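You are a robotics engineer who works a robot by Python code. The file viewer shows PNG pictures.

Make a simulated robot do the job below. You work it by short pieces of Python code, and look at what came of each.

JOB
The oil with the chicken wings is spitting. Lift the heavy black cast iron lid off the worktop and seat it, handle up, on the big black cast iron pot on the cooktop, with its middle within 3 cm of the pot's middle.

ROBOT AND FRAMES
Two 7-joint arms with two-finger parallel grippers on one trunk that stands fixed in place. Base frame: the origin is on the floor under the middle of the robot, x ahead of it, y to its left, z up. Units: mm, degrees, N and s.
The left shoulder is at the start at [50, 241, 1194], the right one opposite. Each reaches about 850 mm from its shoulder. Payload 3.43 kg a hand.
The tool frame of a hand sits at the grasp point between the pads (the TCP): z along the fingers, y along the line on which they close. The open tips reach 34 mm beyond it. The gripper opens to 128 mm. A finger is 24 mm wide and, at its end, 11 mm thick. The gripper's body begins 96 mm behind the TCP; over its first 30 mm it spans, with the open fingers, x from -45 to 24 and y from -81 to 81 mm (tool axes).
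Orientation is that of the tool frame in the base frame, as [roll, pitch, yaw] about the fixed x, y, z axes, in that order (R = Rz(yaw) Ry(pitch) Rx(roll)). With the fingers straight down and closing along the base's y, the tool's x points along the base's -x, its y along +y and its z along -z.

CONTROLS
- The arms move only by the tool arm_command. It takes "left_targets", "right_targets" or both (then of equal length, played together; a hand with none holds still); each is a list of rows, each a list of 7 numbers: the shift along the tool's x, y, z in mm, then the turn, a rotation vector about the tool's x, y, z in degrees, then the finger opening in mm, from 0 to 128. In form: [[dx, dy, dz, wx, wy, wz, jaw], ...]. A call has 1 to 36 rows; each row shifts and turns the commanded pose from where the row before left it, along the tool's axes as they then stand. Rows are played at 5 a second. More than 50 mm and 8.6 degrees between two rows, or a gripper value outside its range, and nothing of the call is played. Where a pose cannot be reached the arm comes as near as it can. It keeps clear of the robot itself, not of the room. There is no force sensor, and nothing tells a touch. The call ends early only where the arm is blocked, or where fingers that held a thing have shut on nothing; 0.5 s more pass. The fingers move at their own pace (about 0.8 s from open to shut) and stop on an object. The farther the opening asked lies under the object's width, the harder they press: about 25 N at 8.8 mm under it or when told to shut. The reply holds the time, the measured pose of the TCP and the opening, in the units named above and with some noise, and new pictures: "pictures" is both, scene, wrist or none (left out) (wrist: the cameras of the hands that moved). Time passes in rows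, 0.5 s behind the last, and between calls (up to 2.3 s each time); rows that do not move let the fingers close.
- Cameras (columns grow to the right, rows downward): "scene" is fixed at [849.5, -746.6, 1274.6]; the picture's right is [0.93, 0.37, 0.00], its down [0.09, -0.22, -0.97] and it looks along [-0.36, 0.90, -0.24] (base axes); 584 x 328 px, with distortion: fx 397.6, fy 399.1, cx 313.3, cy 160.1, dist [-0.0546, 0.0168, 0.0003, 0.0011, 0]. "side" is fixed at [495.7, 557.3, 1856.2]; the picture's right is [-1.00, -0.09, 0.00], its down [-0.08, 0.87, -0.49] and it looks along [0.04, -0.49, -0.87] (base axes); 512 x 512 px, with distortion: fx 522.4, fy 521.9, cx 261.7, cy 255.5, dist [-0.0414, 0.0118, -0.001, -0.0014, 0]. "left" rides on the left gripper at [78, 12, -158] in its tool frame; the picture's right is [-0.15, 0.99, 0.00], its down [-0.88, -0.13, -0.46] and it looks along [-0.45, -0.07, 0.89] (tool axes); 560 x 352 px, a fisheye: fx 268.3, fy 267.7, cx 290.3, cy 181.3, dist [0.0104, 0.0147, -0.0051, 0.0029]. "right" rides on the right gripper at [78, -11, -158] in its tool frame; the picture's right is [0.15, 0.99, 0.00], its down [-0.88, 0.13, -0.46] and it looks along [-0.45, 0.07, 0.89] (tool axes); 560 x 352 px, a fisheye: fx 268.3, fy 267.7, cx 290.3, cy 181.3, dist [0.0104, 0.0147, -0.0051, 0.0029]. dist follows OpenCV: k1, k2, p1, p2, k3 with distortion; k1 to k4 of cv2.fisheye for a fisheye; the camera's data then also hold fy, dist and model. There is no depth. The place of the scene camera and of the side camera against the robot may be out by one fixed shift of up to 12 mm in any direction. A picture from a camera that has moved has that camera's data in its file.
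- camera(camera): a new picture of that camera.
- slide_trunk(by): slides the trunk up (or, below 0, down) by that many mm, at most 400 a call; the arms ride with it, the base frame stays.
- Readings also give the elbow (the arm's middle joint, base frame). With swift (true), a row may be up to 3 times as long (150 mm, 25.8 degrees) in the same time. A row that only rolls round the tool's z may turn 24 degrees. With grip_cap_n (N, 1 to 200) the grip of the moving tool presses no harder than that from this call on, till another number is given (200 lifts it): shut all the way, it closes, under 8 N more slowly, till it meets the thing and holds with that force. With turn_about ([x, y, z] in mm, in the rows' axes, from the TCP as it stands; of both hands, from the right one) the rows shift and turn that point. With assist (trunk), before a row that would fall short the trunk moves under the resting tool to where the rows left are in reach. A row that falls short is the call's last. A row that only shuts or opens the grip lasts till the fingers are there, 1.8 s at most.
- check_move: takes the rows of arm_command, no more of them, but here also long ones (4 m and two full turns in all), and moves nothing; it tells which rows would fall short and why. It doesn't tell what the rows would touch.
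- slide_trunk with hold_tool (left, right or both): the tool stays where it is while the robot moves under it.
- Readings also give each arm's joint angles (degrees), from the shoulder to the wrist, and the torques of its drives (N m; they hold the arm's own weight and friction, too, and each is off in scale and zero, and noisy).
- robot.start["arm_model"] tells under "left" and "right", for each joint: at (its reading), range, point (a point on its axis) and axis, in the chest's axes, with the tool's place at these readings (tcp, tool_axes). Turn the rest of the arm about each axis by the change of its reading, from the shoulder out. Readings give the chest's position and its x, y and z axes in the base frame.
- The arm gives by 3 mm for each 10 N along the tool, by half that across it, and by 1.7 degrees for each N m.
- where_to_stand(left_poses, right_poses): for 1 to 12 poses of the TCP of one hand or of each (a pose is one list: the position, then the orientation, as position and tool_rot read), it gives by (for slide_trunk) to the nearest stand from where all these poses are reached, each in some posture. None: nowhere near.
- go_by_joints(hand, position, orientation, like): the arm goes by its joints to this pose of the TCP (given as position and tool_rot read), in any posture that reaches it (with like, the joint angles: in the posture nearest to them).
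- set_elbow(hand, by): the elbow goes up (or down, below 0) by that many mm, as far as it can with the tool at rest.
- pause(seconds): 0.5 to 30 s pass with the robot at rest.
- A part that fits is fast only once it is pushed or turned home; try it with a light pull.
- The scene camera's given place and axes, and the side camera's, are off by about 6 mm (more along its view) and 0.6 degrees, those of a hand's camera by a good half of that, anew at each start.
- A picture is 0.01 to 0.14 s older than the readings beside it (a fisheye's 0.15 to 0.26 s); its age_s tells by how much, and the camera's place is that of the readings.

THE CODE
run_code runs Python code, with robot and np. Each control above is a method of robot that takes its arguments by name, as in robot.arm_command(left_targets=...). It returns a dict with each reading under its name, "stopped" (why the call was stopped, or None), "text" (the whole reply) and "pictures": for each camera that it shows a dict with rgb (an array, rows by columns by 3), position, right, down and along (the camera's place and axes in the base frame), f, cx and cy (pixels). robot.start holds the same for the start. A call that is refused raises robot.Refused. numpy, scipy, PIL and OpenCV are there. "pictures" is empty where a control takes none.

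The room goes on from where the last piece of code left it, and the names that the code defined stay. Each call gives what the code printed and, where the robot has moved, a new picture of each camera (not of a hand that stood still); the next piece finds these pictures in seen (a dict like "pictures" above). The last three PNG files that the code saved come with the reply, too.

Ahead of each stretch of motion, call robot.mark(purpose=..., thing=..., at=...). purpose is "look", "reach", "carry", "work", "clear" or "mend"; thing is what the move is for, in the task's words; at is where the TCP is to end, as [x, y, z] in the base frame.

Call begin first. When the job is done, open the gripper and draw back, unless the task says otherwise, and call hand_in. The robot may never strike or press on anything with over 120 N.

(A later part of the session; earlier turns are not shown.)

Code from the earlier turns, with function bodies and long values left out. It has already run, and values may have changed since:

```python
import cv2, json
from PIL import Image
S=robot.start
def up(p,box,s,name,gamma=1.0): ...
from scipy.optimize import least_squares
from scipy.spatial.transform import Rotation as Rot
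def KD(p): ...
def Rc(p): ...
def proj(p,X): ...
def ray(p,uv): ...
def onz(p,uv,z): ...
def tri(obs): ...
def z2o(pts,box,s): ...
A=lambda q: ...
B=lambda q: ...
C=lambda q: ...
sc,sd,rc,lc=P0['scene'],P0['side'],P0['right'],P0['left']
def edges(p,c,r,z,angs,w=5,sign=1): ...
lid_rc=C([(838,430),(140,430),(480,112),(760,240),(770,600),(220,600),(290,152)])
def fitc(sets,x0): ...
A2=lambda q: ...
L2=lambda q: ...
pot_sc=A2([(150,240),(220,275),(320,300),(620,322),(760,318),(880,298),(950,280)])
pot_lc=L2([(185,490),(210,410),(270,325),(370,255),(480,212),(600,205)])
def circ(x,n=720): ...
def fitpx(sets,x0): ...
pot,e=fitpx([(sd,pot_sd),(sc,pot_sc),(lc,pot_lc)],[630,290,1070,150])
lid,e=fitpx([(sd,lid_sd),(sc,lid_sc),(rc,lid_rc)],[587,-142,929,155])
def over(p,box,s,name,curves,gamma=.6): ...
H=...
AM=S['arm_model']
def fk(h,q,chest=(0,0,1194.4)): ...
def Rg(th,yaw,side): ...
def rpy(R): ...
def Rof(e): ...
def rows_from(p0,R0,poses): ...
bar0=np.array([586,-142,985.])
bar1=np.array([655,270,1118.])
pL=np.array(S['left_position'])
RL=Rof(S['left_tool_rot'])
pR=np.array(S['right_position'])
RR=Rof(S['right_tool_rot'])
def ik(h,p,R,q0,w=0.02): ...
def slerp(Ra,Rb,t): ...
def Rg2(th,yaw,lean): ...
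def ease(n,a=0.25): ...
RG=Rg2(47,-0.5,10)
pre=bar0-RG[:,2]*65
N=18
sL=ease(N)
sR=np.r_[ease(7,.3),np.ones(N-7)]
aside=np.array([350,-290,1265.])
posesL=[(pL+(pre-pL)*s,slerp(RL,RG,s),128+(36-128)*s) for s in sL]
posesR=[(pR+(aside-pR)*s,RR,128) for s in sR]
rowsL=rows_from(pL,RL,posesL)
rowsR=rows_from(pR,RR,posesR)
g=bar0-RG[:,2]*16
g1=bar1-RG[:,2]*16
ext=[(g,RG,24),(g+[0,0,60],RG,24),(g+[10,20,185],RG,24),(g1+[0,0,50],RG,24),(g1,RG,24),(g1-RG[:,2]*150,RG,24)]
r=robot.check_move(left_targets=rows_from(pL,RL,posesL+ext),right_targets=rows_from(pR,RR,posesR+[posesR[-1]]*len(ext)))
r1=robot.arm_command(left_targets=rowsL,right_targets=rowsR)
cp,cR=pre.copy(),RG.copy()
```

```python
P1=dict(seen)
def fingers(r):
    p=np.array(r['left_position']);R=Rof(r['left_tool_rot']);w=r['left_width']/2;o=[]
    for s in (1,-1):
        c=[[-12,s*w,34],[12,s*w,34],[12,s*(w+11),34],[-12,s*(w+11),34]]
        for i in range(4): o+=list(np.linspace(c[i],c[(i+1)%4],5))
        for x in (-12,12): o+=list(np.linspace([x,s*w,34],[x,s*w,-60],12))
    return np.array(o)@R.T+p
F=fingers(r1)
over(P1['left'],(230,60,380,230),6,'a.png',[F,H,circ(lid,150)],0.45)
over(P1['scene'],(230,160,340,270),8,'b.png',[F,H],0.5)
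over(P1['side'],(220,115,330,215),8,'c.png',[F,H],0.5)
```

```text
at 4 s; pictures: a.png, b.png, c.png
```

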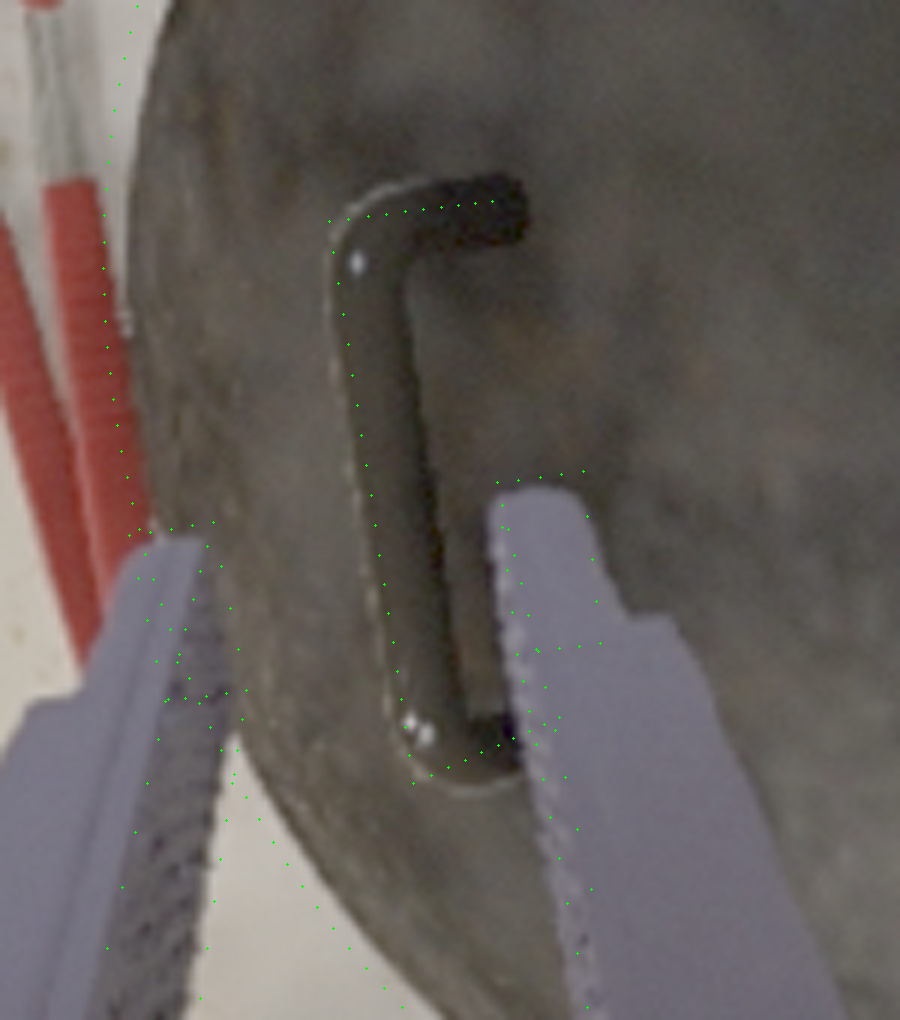

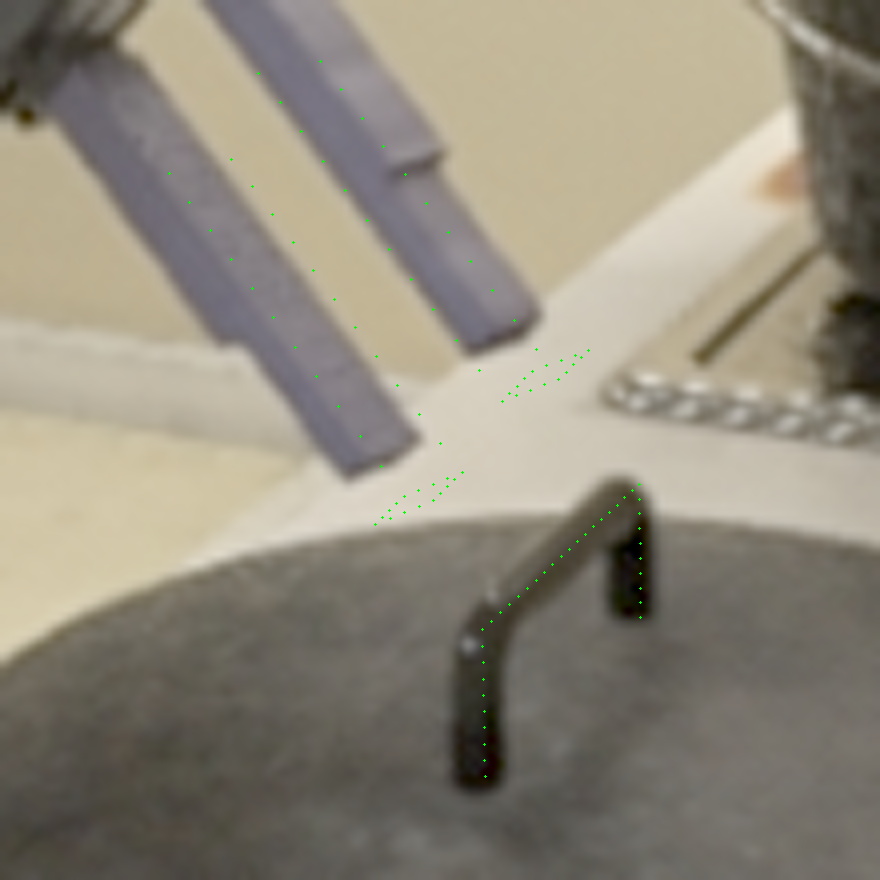

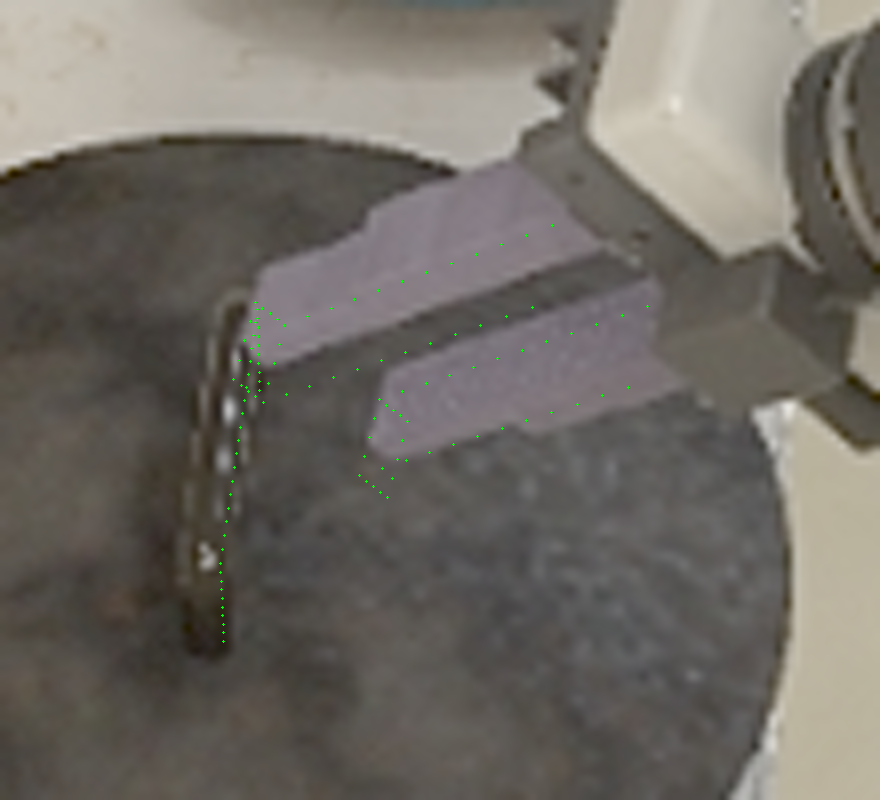

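```python
def fingers2(r,h):
    return fingers({'left_position':r[h+'_position'],'left_tool_rot':r[h+'_tool_rot'],'left_width':r[h+'_width']})
FF=[fingers2(S,'left'),fingers2(S,'right')]
over(sc,(150,0,290,110),8,'a.png',FF,0.6)
over(sd,(360,40,480,280),5,'b.png',FF,0.6)
up(P1['left'],(30,0,510,270),3,'c.png',0.55)
```

```text
at 4 s; pictures: a.png, b.png, c.png
```

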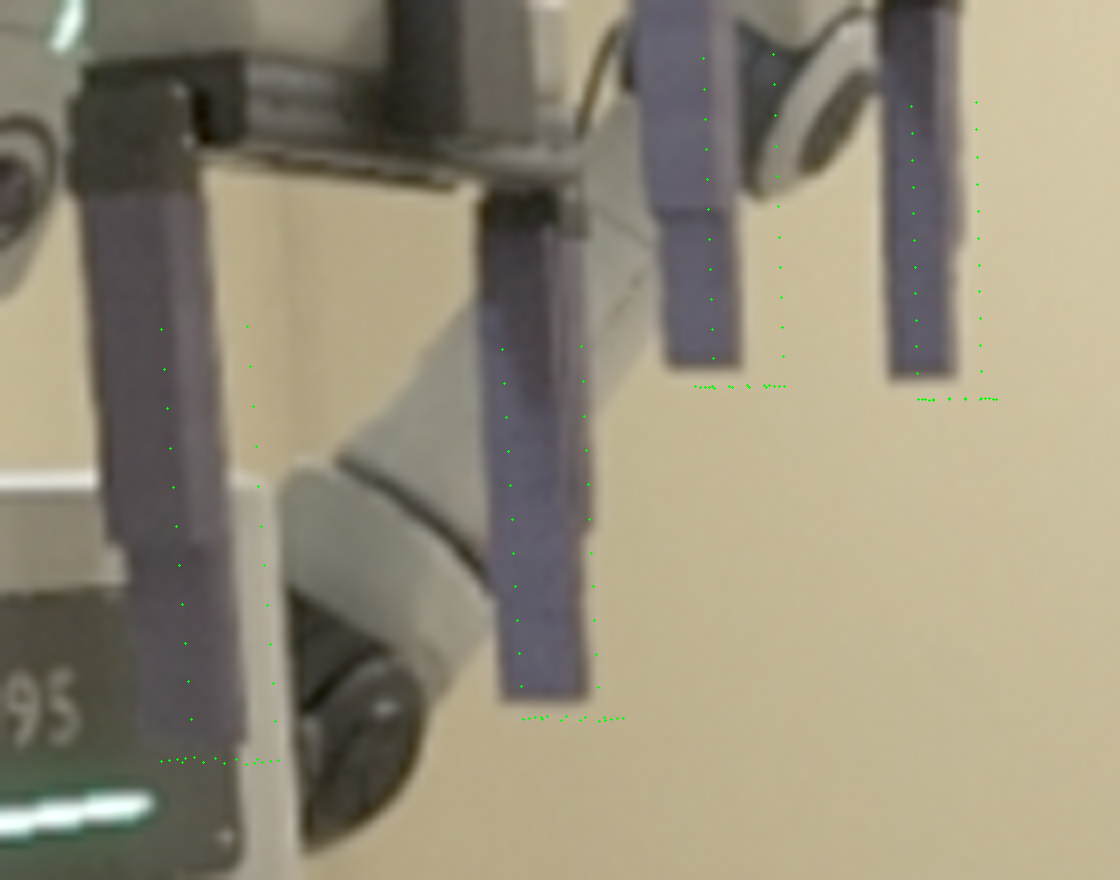

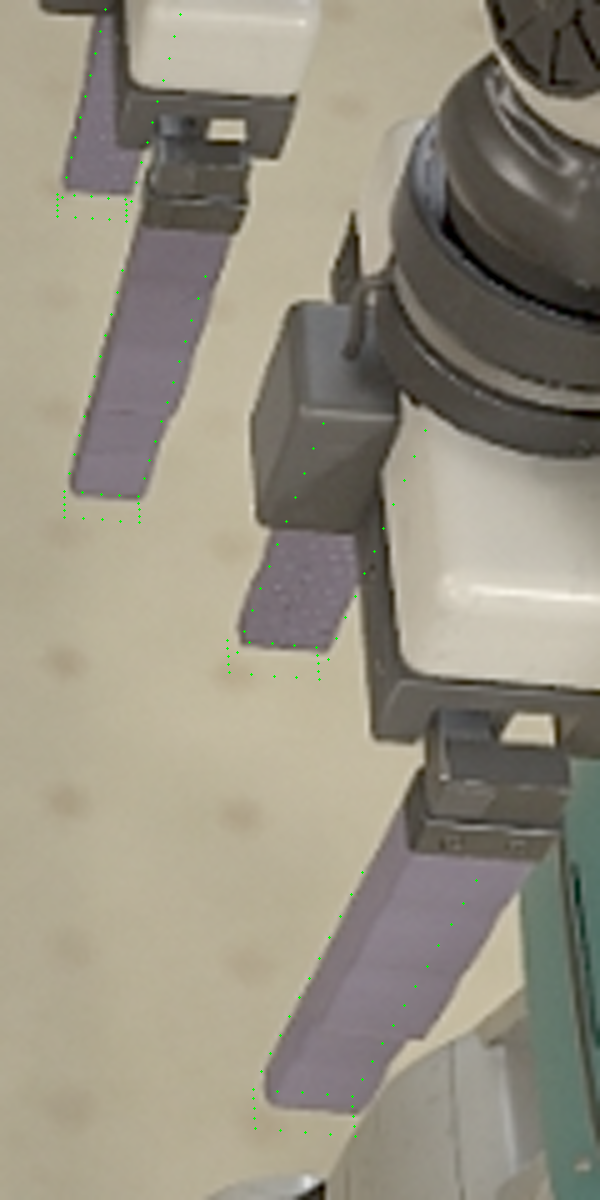

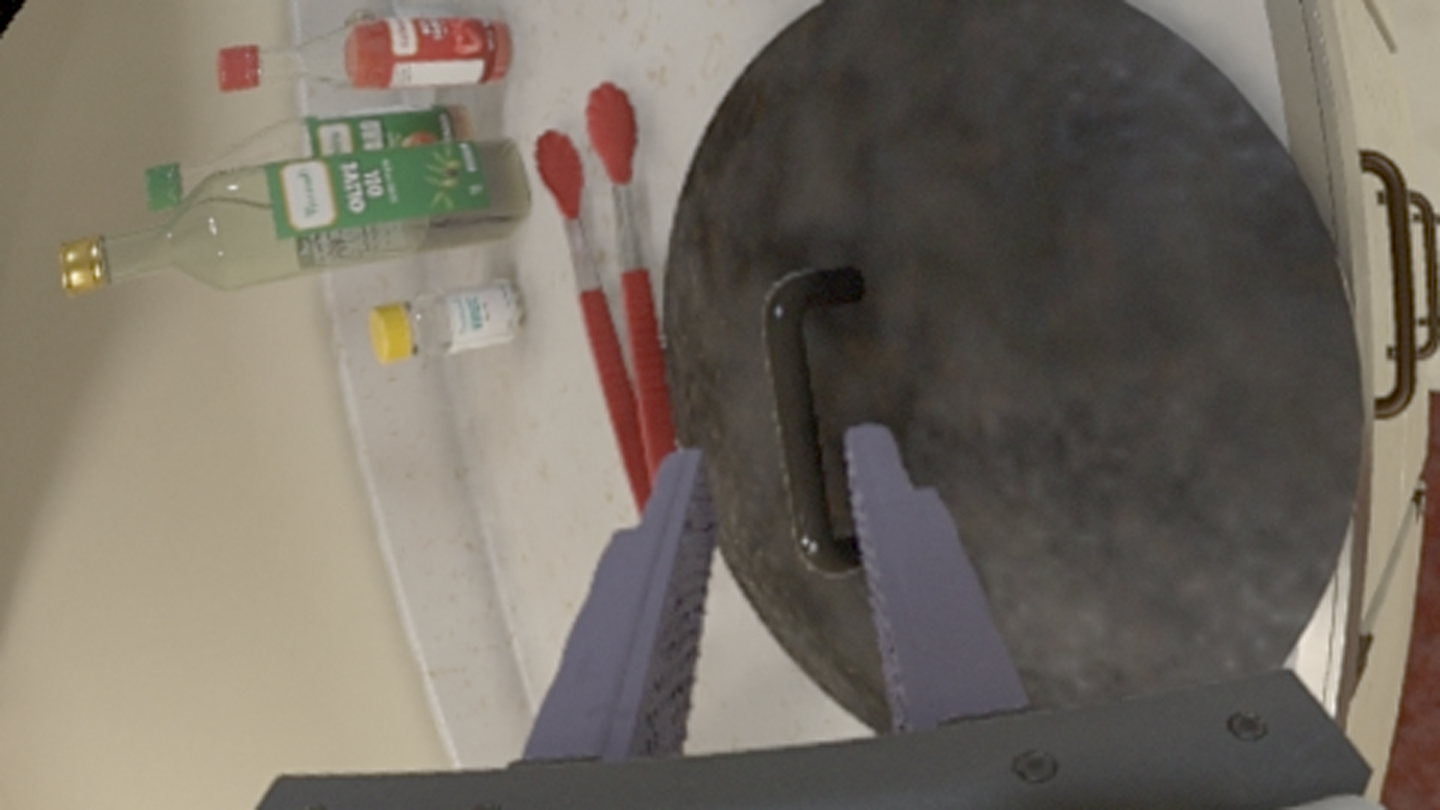

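```python
def corr(p,c):
    q=dict(p);R=Rc(p);R2=Rot.from_rotvec(np.radians(c[3:])).as_matrix()@R
    q['right'],q['down'],q['along']=R2;q['position']=p['position']+c[:3]@R;return q
def tp(r,h,x,s,dy,z): return np.array(r[h+'_position'])+Rof(r[h+'_tool_rot'])@np.array([x,s*(r[h+'_width']/2+dy),z])
A3=lambda q:z2o(q,(150,0),8);B3=lambda q:z2o(q,(360,40),5);A4=lambda q:z2o(q,(230,160),8);B4=lambda q:z2o(q,(220,115),8)
W6=lambda q:z2o(q,(230,60),6);W3=lambda q:z2o(q,(30,0),3)
cams={'sc':(sc,0),'sd':(sd,1),'l0':(lc,2),'l1':(P1['left'],2),'r0':(rc,3),'r1':(P1['right'],3)}
tips=[('sc',S,'right',0,-1,5,A3((193,742))),('sc',S,'right',0,1,5,A3((546,701))),('sc',S,'left',0,-1,5,A3((705,369))),('sc',S,'left',0,1,5,A3((924,380))),
('sc',r1,'left',0,1,5,A4((385,458))),('sc',r1,'left',0,-1,5,A4((508,336))),
('sd',S,'right',0,-1,0,B3((97,193))),('sd',S,'right',0,1,10,B3((108,498))),('sd',S,'left',0,-1,0,B3((284,650))),('sd',S,'left',0,1,10,B3((313,1110))),
('sd',r1,'left',0,1,0,B4((376,408))),
('l1',r1,'left',11,1,5,W6((535,486))),('l1',r1,'left',11,-1,5,W6((170,538)))]
marks=[[('sc',A((420,438))),('sd',B((694,534))),('l0',L2((118,118)))],
[('sd',np.array((223,503.))),('l0',L2((897,143)))],
[('sd',B((340,292))),('sc',A((806,570)))],
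[('sd',B((398,124))),('sc',A((705,752))),('l1',W3((635,270)))],
[('sd',B((335,122))),('sc',A((832,770))),('l1',W3((591,290)))],
[('sd',B((133,36))),('l1',W3((389,333)))],
[('sc',A2((432,405))),('sd',B((445,402)))]]
angs=np.radians(np.arange(0,360,10))
e_sd=edges(sd,lid[:2],lid[3],lid[2],angs,3);e_sc=edges(sc,lid[:2],lid[3],lid[2],angs,3)
e_l1=W3([(820,5),(745,72),(690,175),(665,300),(672,410),(725,560),(790,660),(865,725),(1305,630),(1350,510),(1362,390),(1335,260),(1270,130),(1200,55),(1135,5)])
pot_sd2=B([(250,468),(180,530),(330,436),(530,452),(600,500),(650,570),(620,860),(530,940),(400,980),(290,972)])
lidsets=[('sd',e_sd),('sc',e_sc),('r0',lid_rc),('l1',e_l1)]
potsets=[('sd',pot_sd2),('sc',pot_sc),('l0',pot_lc)]
barpts=[('l1',W6([(373,320),(397,490),(424,670)])),('sc',A4([(525,595),(590,530)])),('sd',B([(598,150),(591,205)])),('r0',C([(420,532),(530,545)]))]
postm=[('l1',W6([(440,215),(500,208)])),('sc',A4([(477,690),(478,760)])),('r0',C([(365,490)]))]
postp=[('l1',W6([(495,750)])),('sc',A4([(628,550),(630,600)])),('sd',B4([(207,620)])),('r0',C([(580,515)]))]
def cres(p,curve,uv):
    q=proj(p,curve);d=np.linalg.norm(uv[:,None]-q[None],axis=2);i=d.argmin(1).clip(0,len(q)-2)
    t=q[i+1]-q[i];t/=np.linalg.norm(t,axis=1,keepdims=True);e=uv-q[i];return e[:,0]*t[:,1]-e[:,1]*t[:,0]
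M0=np.array([tri([(cams[c][0],u) for c,u in m])[0] for m in marks])
x0=np.r_[np.zeros(24),34,lid,0,43,980,946,pot,np.zeros(3),M0.ravel()]
def res(dx,v=False):
    x=x0+dx;K={n:corr(p,x[6*i:6*i+6]) for n,(p,i) in cams.items()};L=x[25:29];yaw,hl,zb,zf=x[29:33];Pt=x[33:37];sh=x[37:40];M=x[40:].reshape(-1,3)
    o={}
    o['prior']=np.r_[(x[0:3]-Rc(sc)@sh)/[3.5,3.5,6],x[3:6]/.4,(x[6:9]-Rc(sd)@sh)/[3.5,3.5,6],x[9:12]/.4,x[12:15]/2,x[15:18]/.25,x[18:21]/2,x[21:24]/.25,(x[24]-33.5)/1,sh/5]
    o['tips']=np.concatenate([(proj(K[c],tp(r,h,xx,s,dy,x[24]))[0]-u)/(1.2 if c=='l1' else .6) for c,r,h,xx,s,dy,u in tips])
    o['marks']=np.concatenate([(proj(K[c],X)[0]-u)/.9 for m,X in zip(marks,M) for c,u in m])
    o['lid']=np.concatenate([cres(K[c],circ(L),u)/.9 for c,u in lidsets])
    o['pot']=np.concatenate([cres(K[c],circ(Pt),u)/1.5 for c,u in potsets])
    d=np.array([-np.sin(np.radians(yaw)),np.cos(np.radians(yaw)),0])*hl;cb=np.r_[L[:2],zb];cf=np.r_[L[:2],zf]
    o['bar']=np.concatenate([cres(K[c],np.linspace(cb-d,cb+d,30),u)/.5 for c,u in barpts]+[cres(K[c],np.linspace(cb-d,cf-d,10),u)/.5 for c,u in postm]+[cres(K[c],np.linspace(cb+d,cf+d,10),u)/.5 for c,u in postp])
    o['feet']=np.r_[proj(K['sc'],cf-d)[0]-A4((478,780)),proj(K['sc'],cf+d)[0]-A4((631,613)),proj(K['l1'],cf-d)[0]-W6((503,208)),proj(K['sd'],cf+d)[0]-B4((207,643))]/.8
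    if v: return o,K,x
    return np.concatenate(list(o.values()))
def jac(dx):
    f0=res(dx);return np.array([(res(dx+np.eye(len(dx))[i]*.01)-f0)/.01 for i in range(len(dx))]).T
sol=least_squares(res,np.zeros(len(x0)),jac,loss='soft_l1',max_nfev=30)
o,K,X=res(sol.x,True);sig=np.sqrt(np.diag(np.linalg.inv(sol.jac.T@sol.jac)))
print({k:round(float(np.sqrt(np.mean(v**2))),2) for k,v in o.items()})
print(X[:24].reshape(4,6));print('tip',X[24],'lid',X[25:29],sig[25:29],'handle',X[29:33],sig[29:33],'pot',X[33:37],sig[33:37],'shift',X[37:40]);print(X[40:].reshape(-1,3));print(o['pot'])
```

```text
{'prior': 1.04, 'tips': 0.68, 'marks': 0.69, 'lid': 0.68, 'pot': 0.33, 'bar': 0.43, 'feet': 0.28}
[[ 3.8  2.3 -9.9  0.4 -0.4 -0.3]
 [-1.6 -0.3  1.4  0.4  0.  -0. ]
 [ 0.1  0.6 -8.4  0.1 -0.2  0.5]
 [ 1.  -0.7 -2.1 -0.  -0.1 -0. ]]
tip 33.70082756770187 lid [ 591.3 -140.2  916.8  157.6] [0.8 0.6 1.2 0.5] handle [  0.3  45.5 973.6 940.9] [0.5 0.3 1.1 1.4] pot [ 657.2  273.3 1050.2  157.9] [1.8 1.4 1.7 1. ] shift [ 2.8 -1.4 -1. ]
[[ 500.2  103.5  911.7]
 [ 565.6  505.6  912.8]
 [ 762.8  -50.2  937.5]
 [ 749.  -211.2  929.7]
 [ 797.3 -207.9  930.8]
 [ 934.4 -213.1 1007. ]
 [ 658.3   84.3 1028. ]]
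[-0.6  0.7 -0.4 -0.2  0.2  0.8 -0.2 -0.4  0.2  0.1  0.3 -0.  -0.2  0.  -0.1  0.3 -0.   0.1  0.  -0.3 -0.1 -0.3  0.3]
at 4 s; pictures: none, as the robot has not moved
```

```python
def over2(p,pc,box,s,name,curves,gamma=.6):
    up(p,box,s,name,gamma);im=np.array(Image.open(name))
    for pp,col in ((p,(255,0,0)),(pc,(0,255,0))):
      for c in curves:
        q=(proj(pp,c)-np.array(box[:2])+.5)*s-.5
        for u in q: cv2.circle(im,(int(round(u[0])),int(round(u[1]))),2,col,-1)
    Image.fromarray(im).save(name)
over2(lc,K['l0'],(110,120,480,270),4,'a.png',[FF[0]])
over2(rc,K['r0'],(90,120,480,270),4,'b.png',[FF[1]])
over2(P1['left'],K['l1'],(190,80,390,260),5,'c.png',[F])
```

```text
at 4 s; pictures: a.png, b.png, c.png
```

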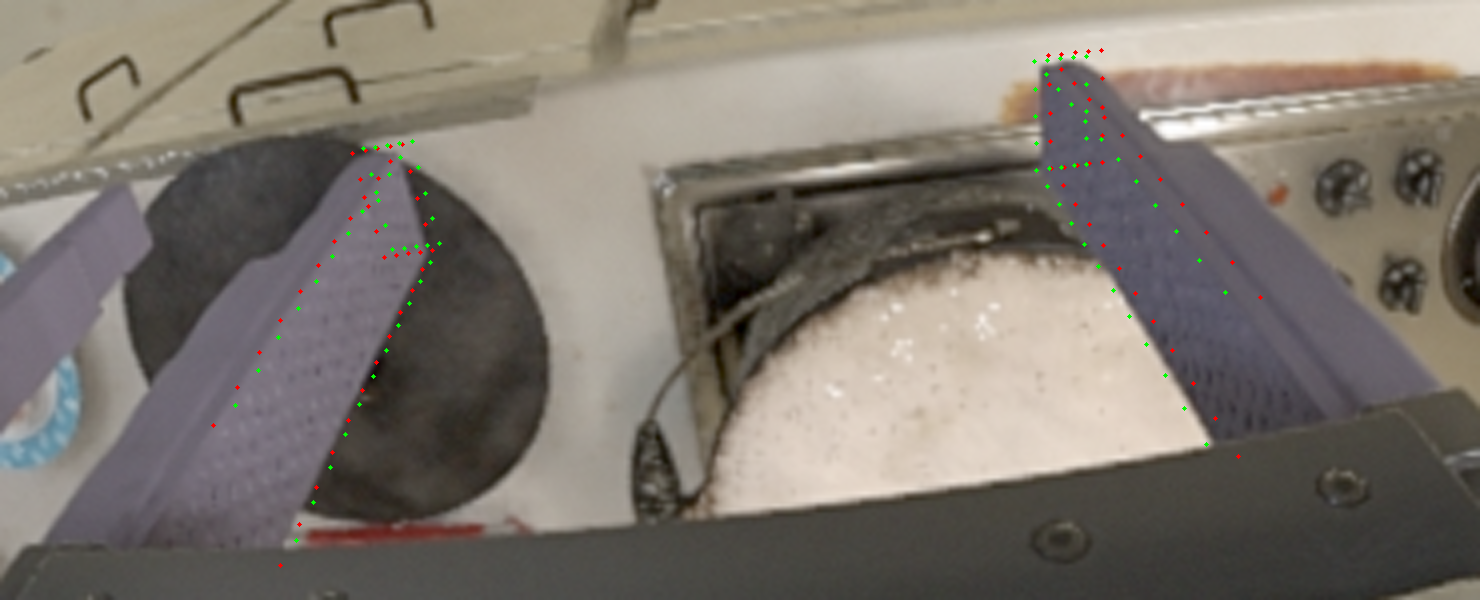

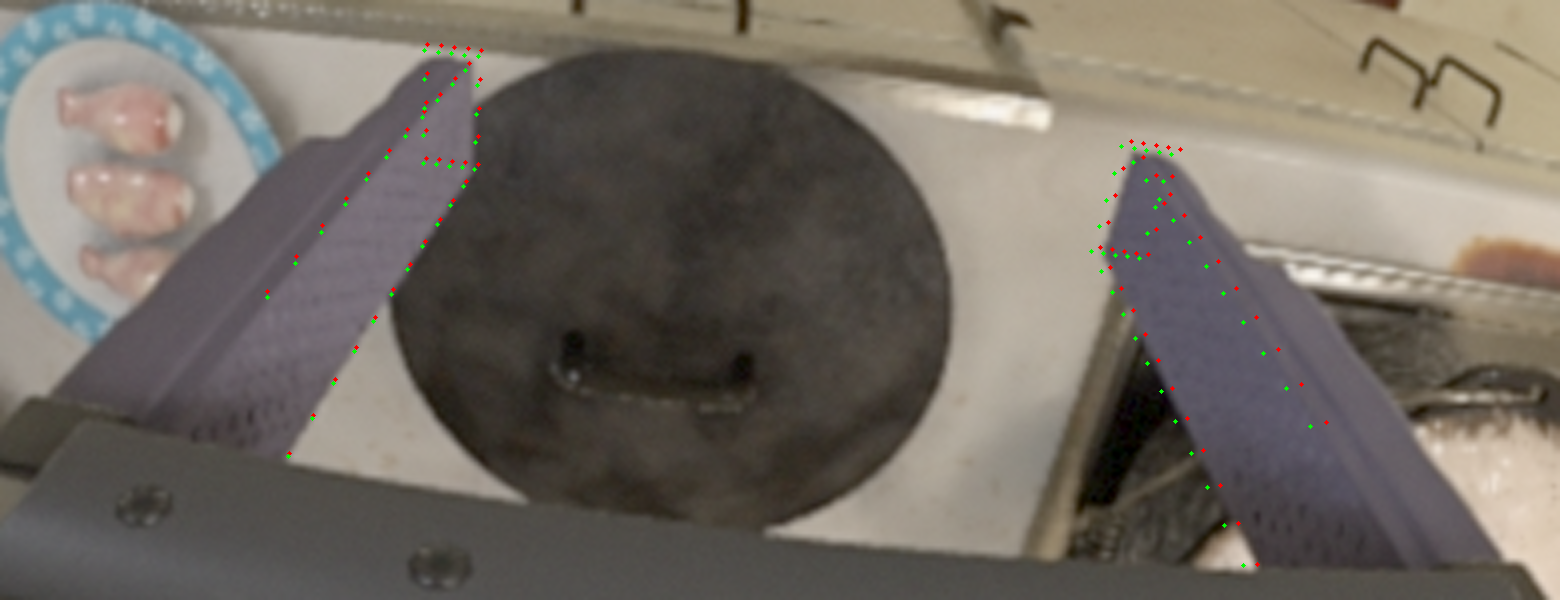

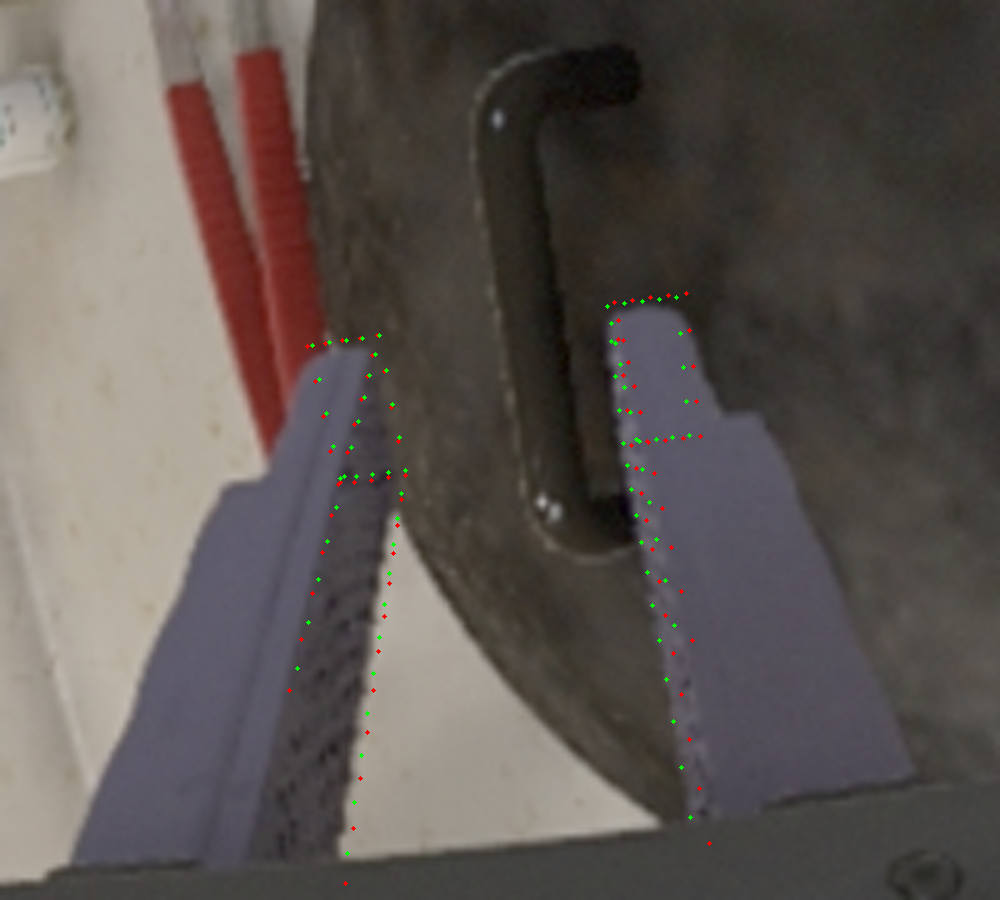

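```python
L4=lambda q:z2o(q,(110,120),4);R4=lambda q:z2o(q,(90,120),4)
tips+=[('l0',S,'left',11,-1,0.3,L4((401,155))),('l0',S,'left',11,1,0.3,L4((1041,68))),('l0',S,'left',-11,-1,0.3,L4((427,250))),('l0',S,'left',-11,1,0.3,L4((1043,165))),
('r0',S,'right',11,-1,0.3,R4((473,63))),('r0',S,'right',11,1,0.3,R4((1130,153))),('r0',S,'right',-11,-1,0.3,R4((476,165))),('r0',S,'right',-11,1,0.3,R4((1104,250)))]
sol=least_squares(res,sol.x,jac,loss='soft_l1',max_nfev=30)
o,K,X=res(sol.x,True);sig=np.sqrt(np.diag(np.linalg.inv(sol.jac.T@sol.jac)))
print({k:round(float(np.sqrt(np.mean(v**2))),2) for k,v in o.items()})
print(X[:24].reshape(4,6));print('tip',X[24],'lid',X[25:29],sig[25:29],'handle',X[29:33],sig[29:33],'pot',X[33:37],sig[33:37],'shift',X[37:40]);print(X[40:].reshape(-1,3))
LID=X[25:29].copy();POT=X[33:37].copy();BAR=np.r_[LID[:2],X[31]]
def handle(c,zf=X[32]-X[31],hl=X[30]): return c+np.r_[np.linspace([0,hl,zf],[0,hl,0],6),np.linspace([0,hl,0],[0,-hl,0],13),np.linspace([0,-hl,0],[0,-hl,zf],6)]
cs=[circ(POT,120),circ(LID,120),handle(BAR)]
over(K['sc'],(200,100,520,328),4,'a.png',cs);over(K['sd'],(50,110,340,470),3,'b.png',cs);over(K['l1'],(230,0,500,260),4,'c.png',cs,.45)
print('bar dia',np.linalg.norm(BAR-K['l1']['position'])*(76/6)/268)
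```

```text
{'prior': 0.84, 'tips': 1.01, 'marks': 0.85, 'lid': 0.75, 'pot': 0.34, 'bar': 0.46, 'feet': 0.35}
[[ 4.5  2.6 -9.9  0.4 -0.3 -0.3]
 [-0.2 -0.6  2.9  0.4  0.1 -0. ]
 [ 0.3 -0.  -6.8  0.  -0.1  0.2]
 [-0.2 -1.1 -0.1  0.  -0.1 -0. ]]
tip 33.18943926428683 lid [ 591.3 -140.6  916.7  157.2] [0.8 0.5 1.1 0.4] handle [  0.1  45.3 973.1 940.6] [0.5 0.3 0.9 1.3] pot [ 656.8  272.5 1049.8  157.8] [1.6 1.4 1.6 1. ] shift [ 2.3 -1.7 -1.3]
[[ 499.8  103.3  911.4]
 [ 565.1  504.5  914. ]
 [ 762.7  -50.6  937.3]
 [ 749.  -211.8  929.2]
 [ 797.3 -208.7  930.4]
 [ 935.2 -214.9 1005. ]
 [ 658.1   83.8 1027.8]]
bar dia 12.150432265088128
at 4 s; pictures: a.png, b.png, c.png
```

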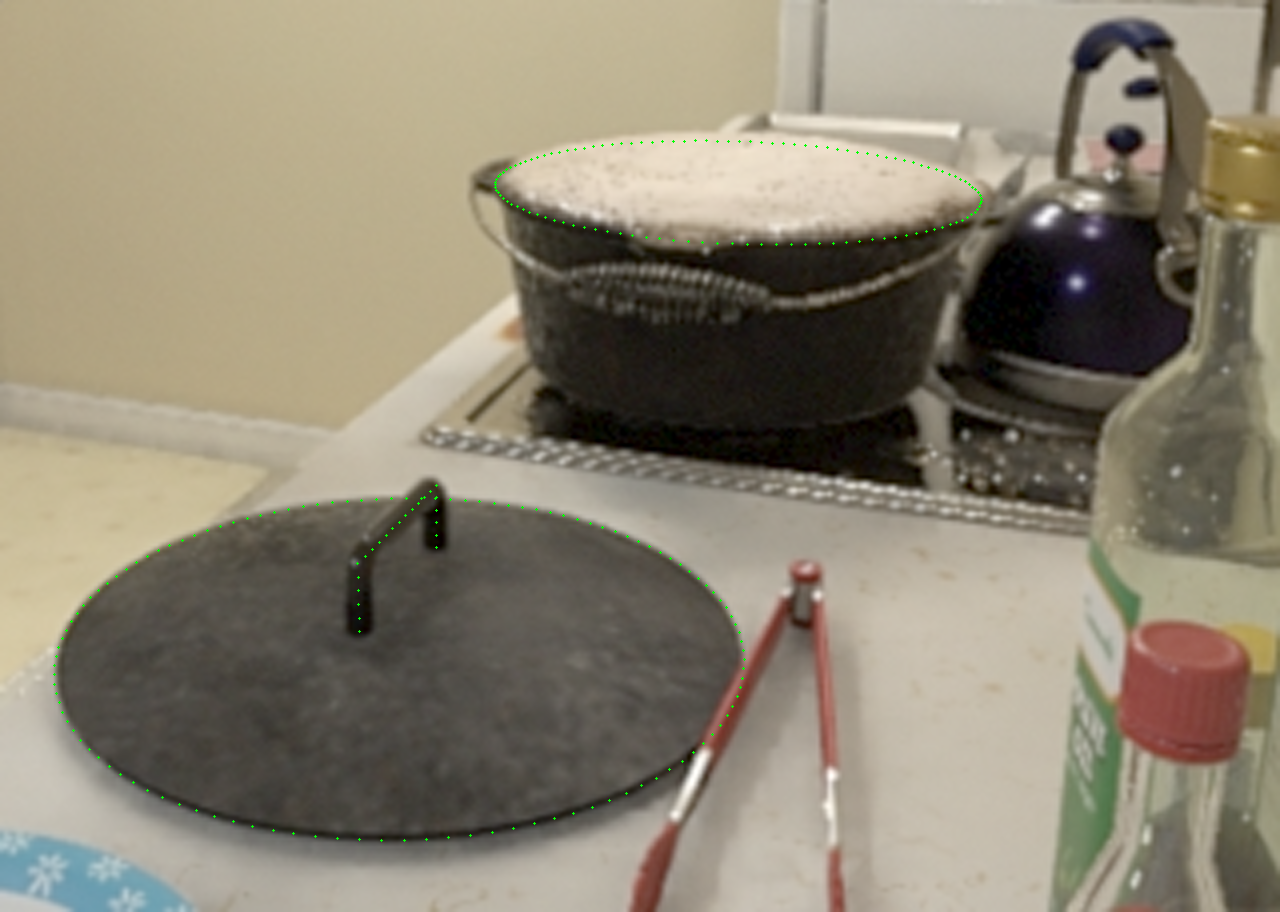

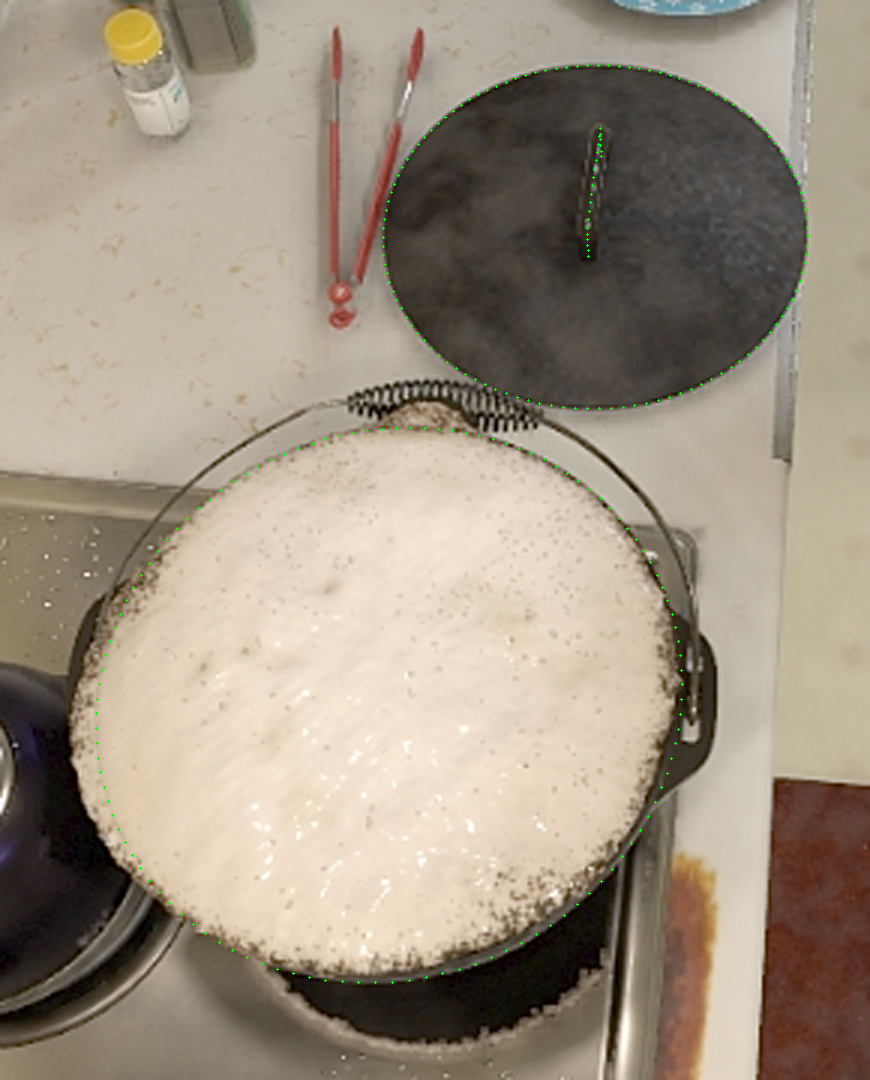

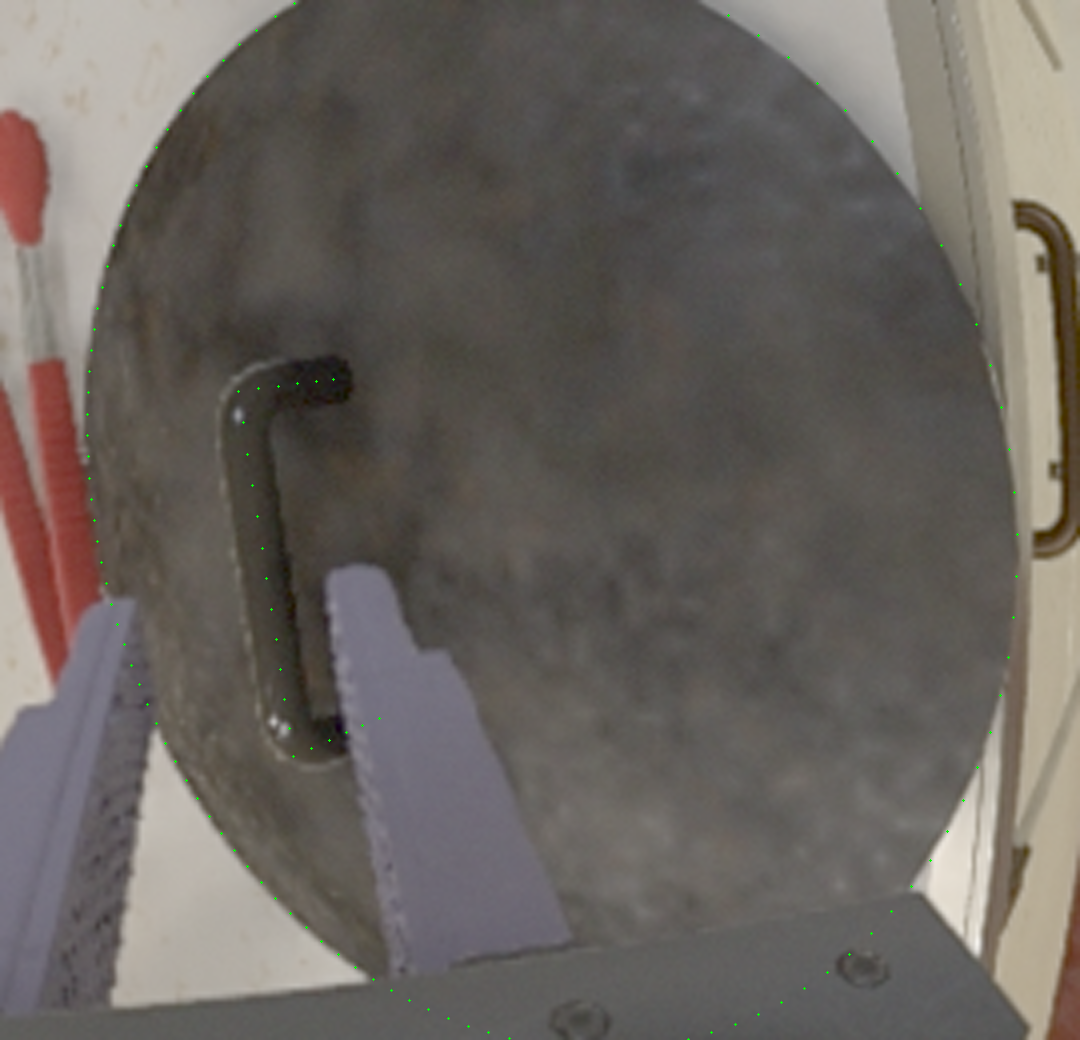

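```python
def go(poses,**kw):
    global cp,cR
    r=robot.arm_command(left_targets=rows_from(cp,cR,poses),**kw)
    cp,cR=np.array(poses[-1][0],float),poses[-1][1]
    print('stopped',r['stopped'],'cmd',cp,np.array(rpy(cR)))
    for k in ('clock','left_position','left_tool_rot','left_width','left_joint angles','left_joint torques','chest position'): print(k,r[k])
    return r
CI={'scene':0,'side':1,'left':2,'right':3}
def cal(n,src=None): return corr((src or seen)[n],X[6*CI[n]:6*CI[n]+6])
RG0=RG;RG=Rg2(47,0,10);zt=RG[:,2]
g=BAR-zt*15.5
robot.mark(purpose='reach',thing='handle of the black cast iron lid',at=[float(v) for v in g])
a=BAR-zt*52
r2=go([(cp+(a-cp)*.4,slerp(RG0,RG,.4),36),(a,RG,33),(BAR-zt*38,RG,29),(BAR-zt*27,RG,25),(BAR-zt*19,RG,21),(g,RG,21)])
```

```text
stopped None cmd [ 580.2 -137.9  983.5] [-132.6   -6.8  -97.3]
clock 5.6
left_position [580.3, -136.6, 984.5]
left_tool_rot [-132.8, -6.7, -97.5]
left_width 21.5
left_joint angles [107.2, -10.9, -120.0, 78.8, -119.9, 54.2, 15.4]
left_joint torques [15.12, 2.7, 4.74, -2.89, -0.71, 0.18, 0.11]
chest position [-0.2, 0.3, 1194.5]
at 6 s; pictures: scene, left, side
```

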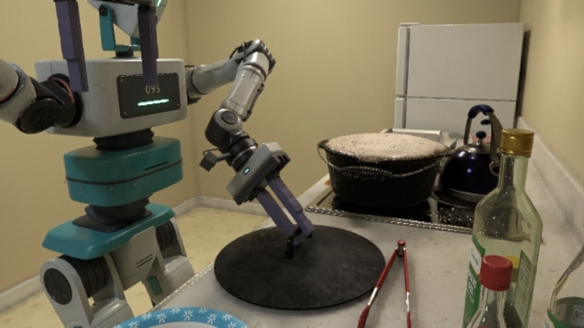

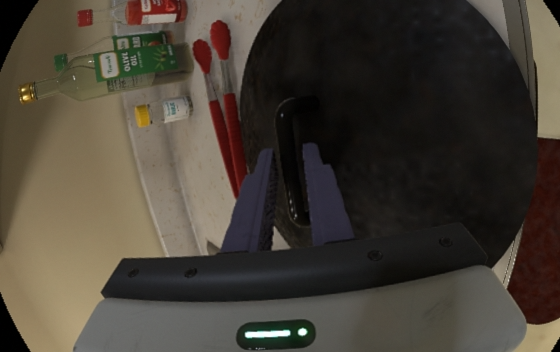

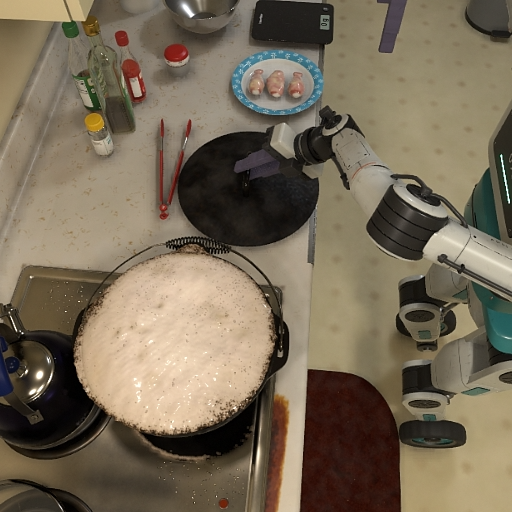

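```python
P2=dict(seen);F=fingers(r2)
over(cal('left'),(220,70,370,250),6,'a.png',[F,handle(BAR),circ(LID,150)],0.45)
over(cal('scene'),(250,190,340,270),10,'b.png',[F,handle(BAR)],0.5)
print(Rof(r2['left_tool_rot']).T@(BAR-np.array(r2['left_position'])))
```

```text
[ 1.2  0.7 16.3]
at 6 s; pictures: a.png, b.png
```

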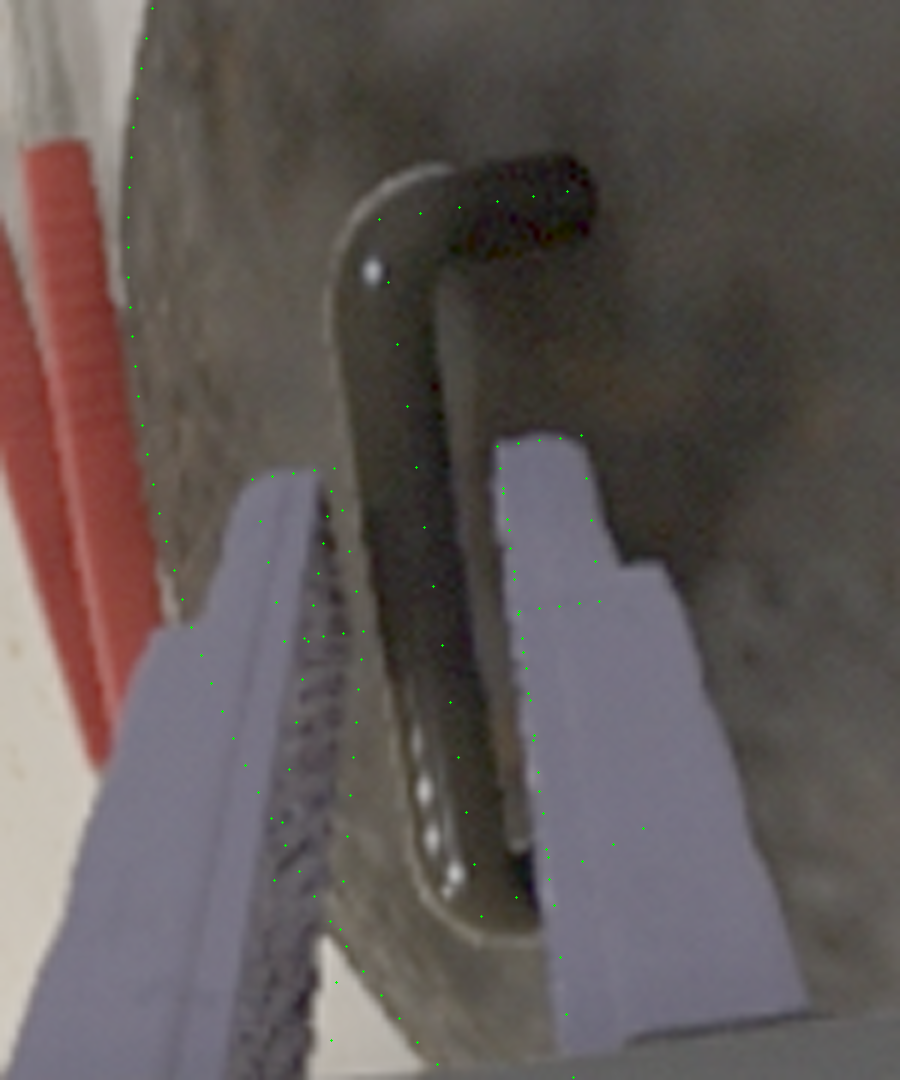

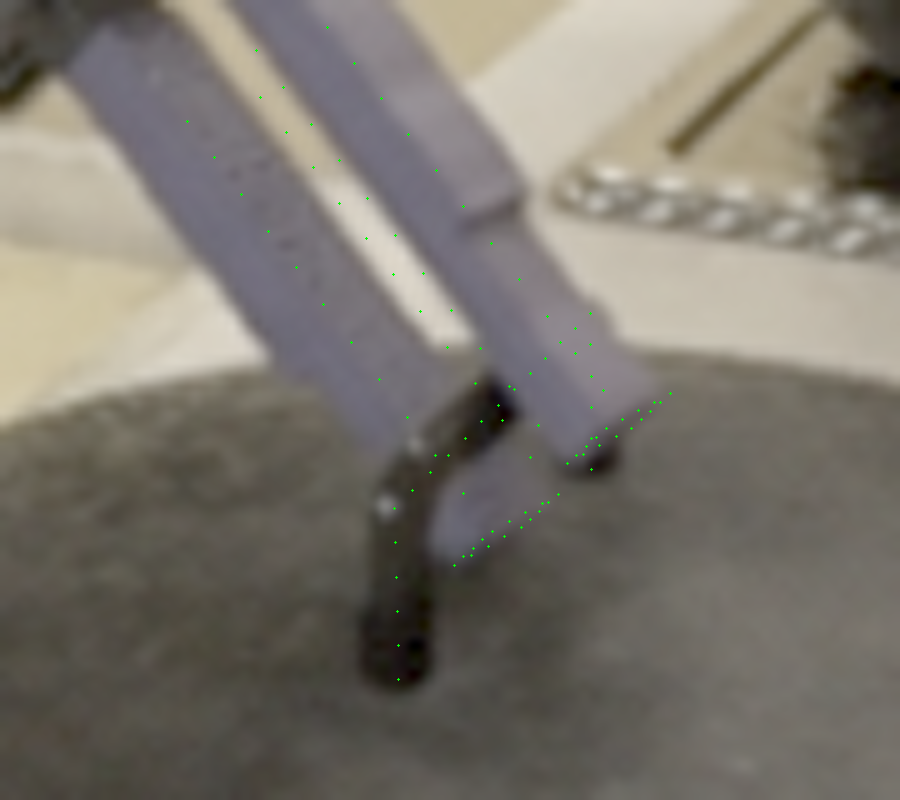

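```python
g=g+RG@np.array([1,0,2.0])
robot.mark(purpose='reach',thing='handle of the black cast iron lid',at=[float(v) for v in g])
r3=go([(g,RG,0),(g,RG,0),(g,RG,0)],pictures='wrist')
assert 7<r3['left_width']<15
robot.mark(purpose='carry',thing='black cast iron lid',at=[float(v) for v in g+[0,0,45]])
r4=go([(g+[0,0,h],RG,0) for h in (4,10,18,28,38,45)])
```

```text
stopped None cmd [ 581.5 -139.2  982.3] [-132.6   -6.8  -97.3]
clock 6.3
left_position [581.4, -138.4, 983.5]
left_tool_rot [-132.7, -6.5, -97.5]
left_width 12.9
left_joint angles [107.0, -11.2, -120.1, 78.3, -119.8, 54.1, 15.0]
left_joint torques [14.89, 1.92, 4.39, -2.64, -0.5, 0.11, 0.14]
chest position [-0.3, 0.2, 1194.5]
stopped None cmd [ 581.5 -139.2 1027.3] [-132.6   -6.8  -97.3]
clock 8.7
left_position [580.6, -139.2, 1026.7]
left_tool_rot [-133.1, -6.7, -97.2]
left_width 12.9
left_joint angles [111.4, -9.6, -116.1, 79.6, -114.7, 56.5, 10.8]
left_joint torques [28.46, 5.97, 10.89, -9.34, -4.54, 0.2, 0.11]
chest position [3.0, -0.2, 1193.8]
at 9 s; pictures: scene, left, side
```

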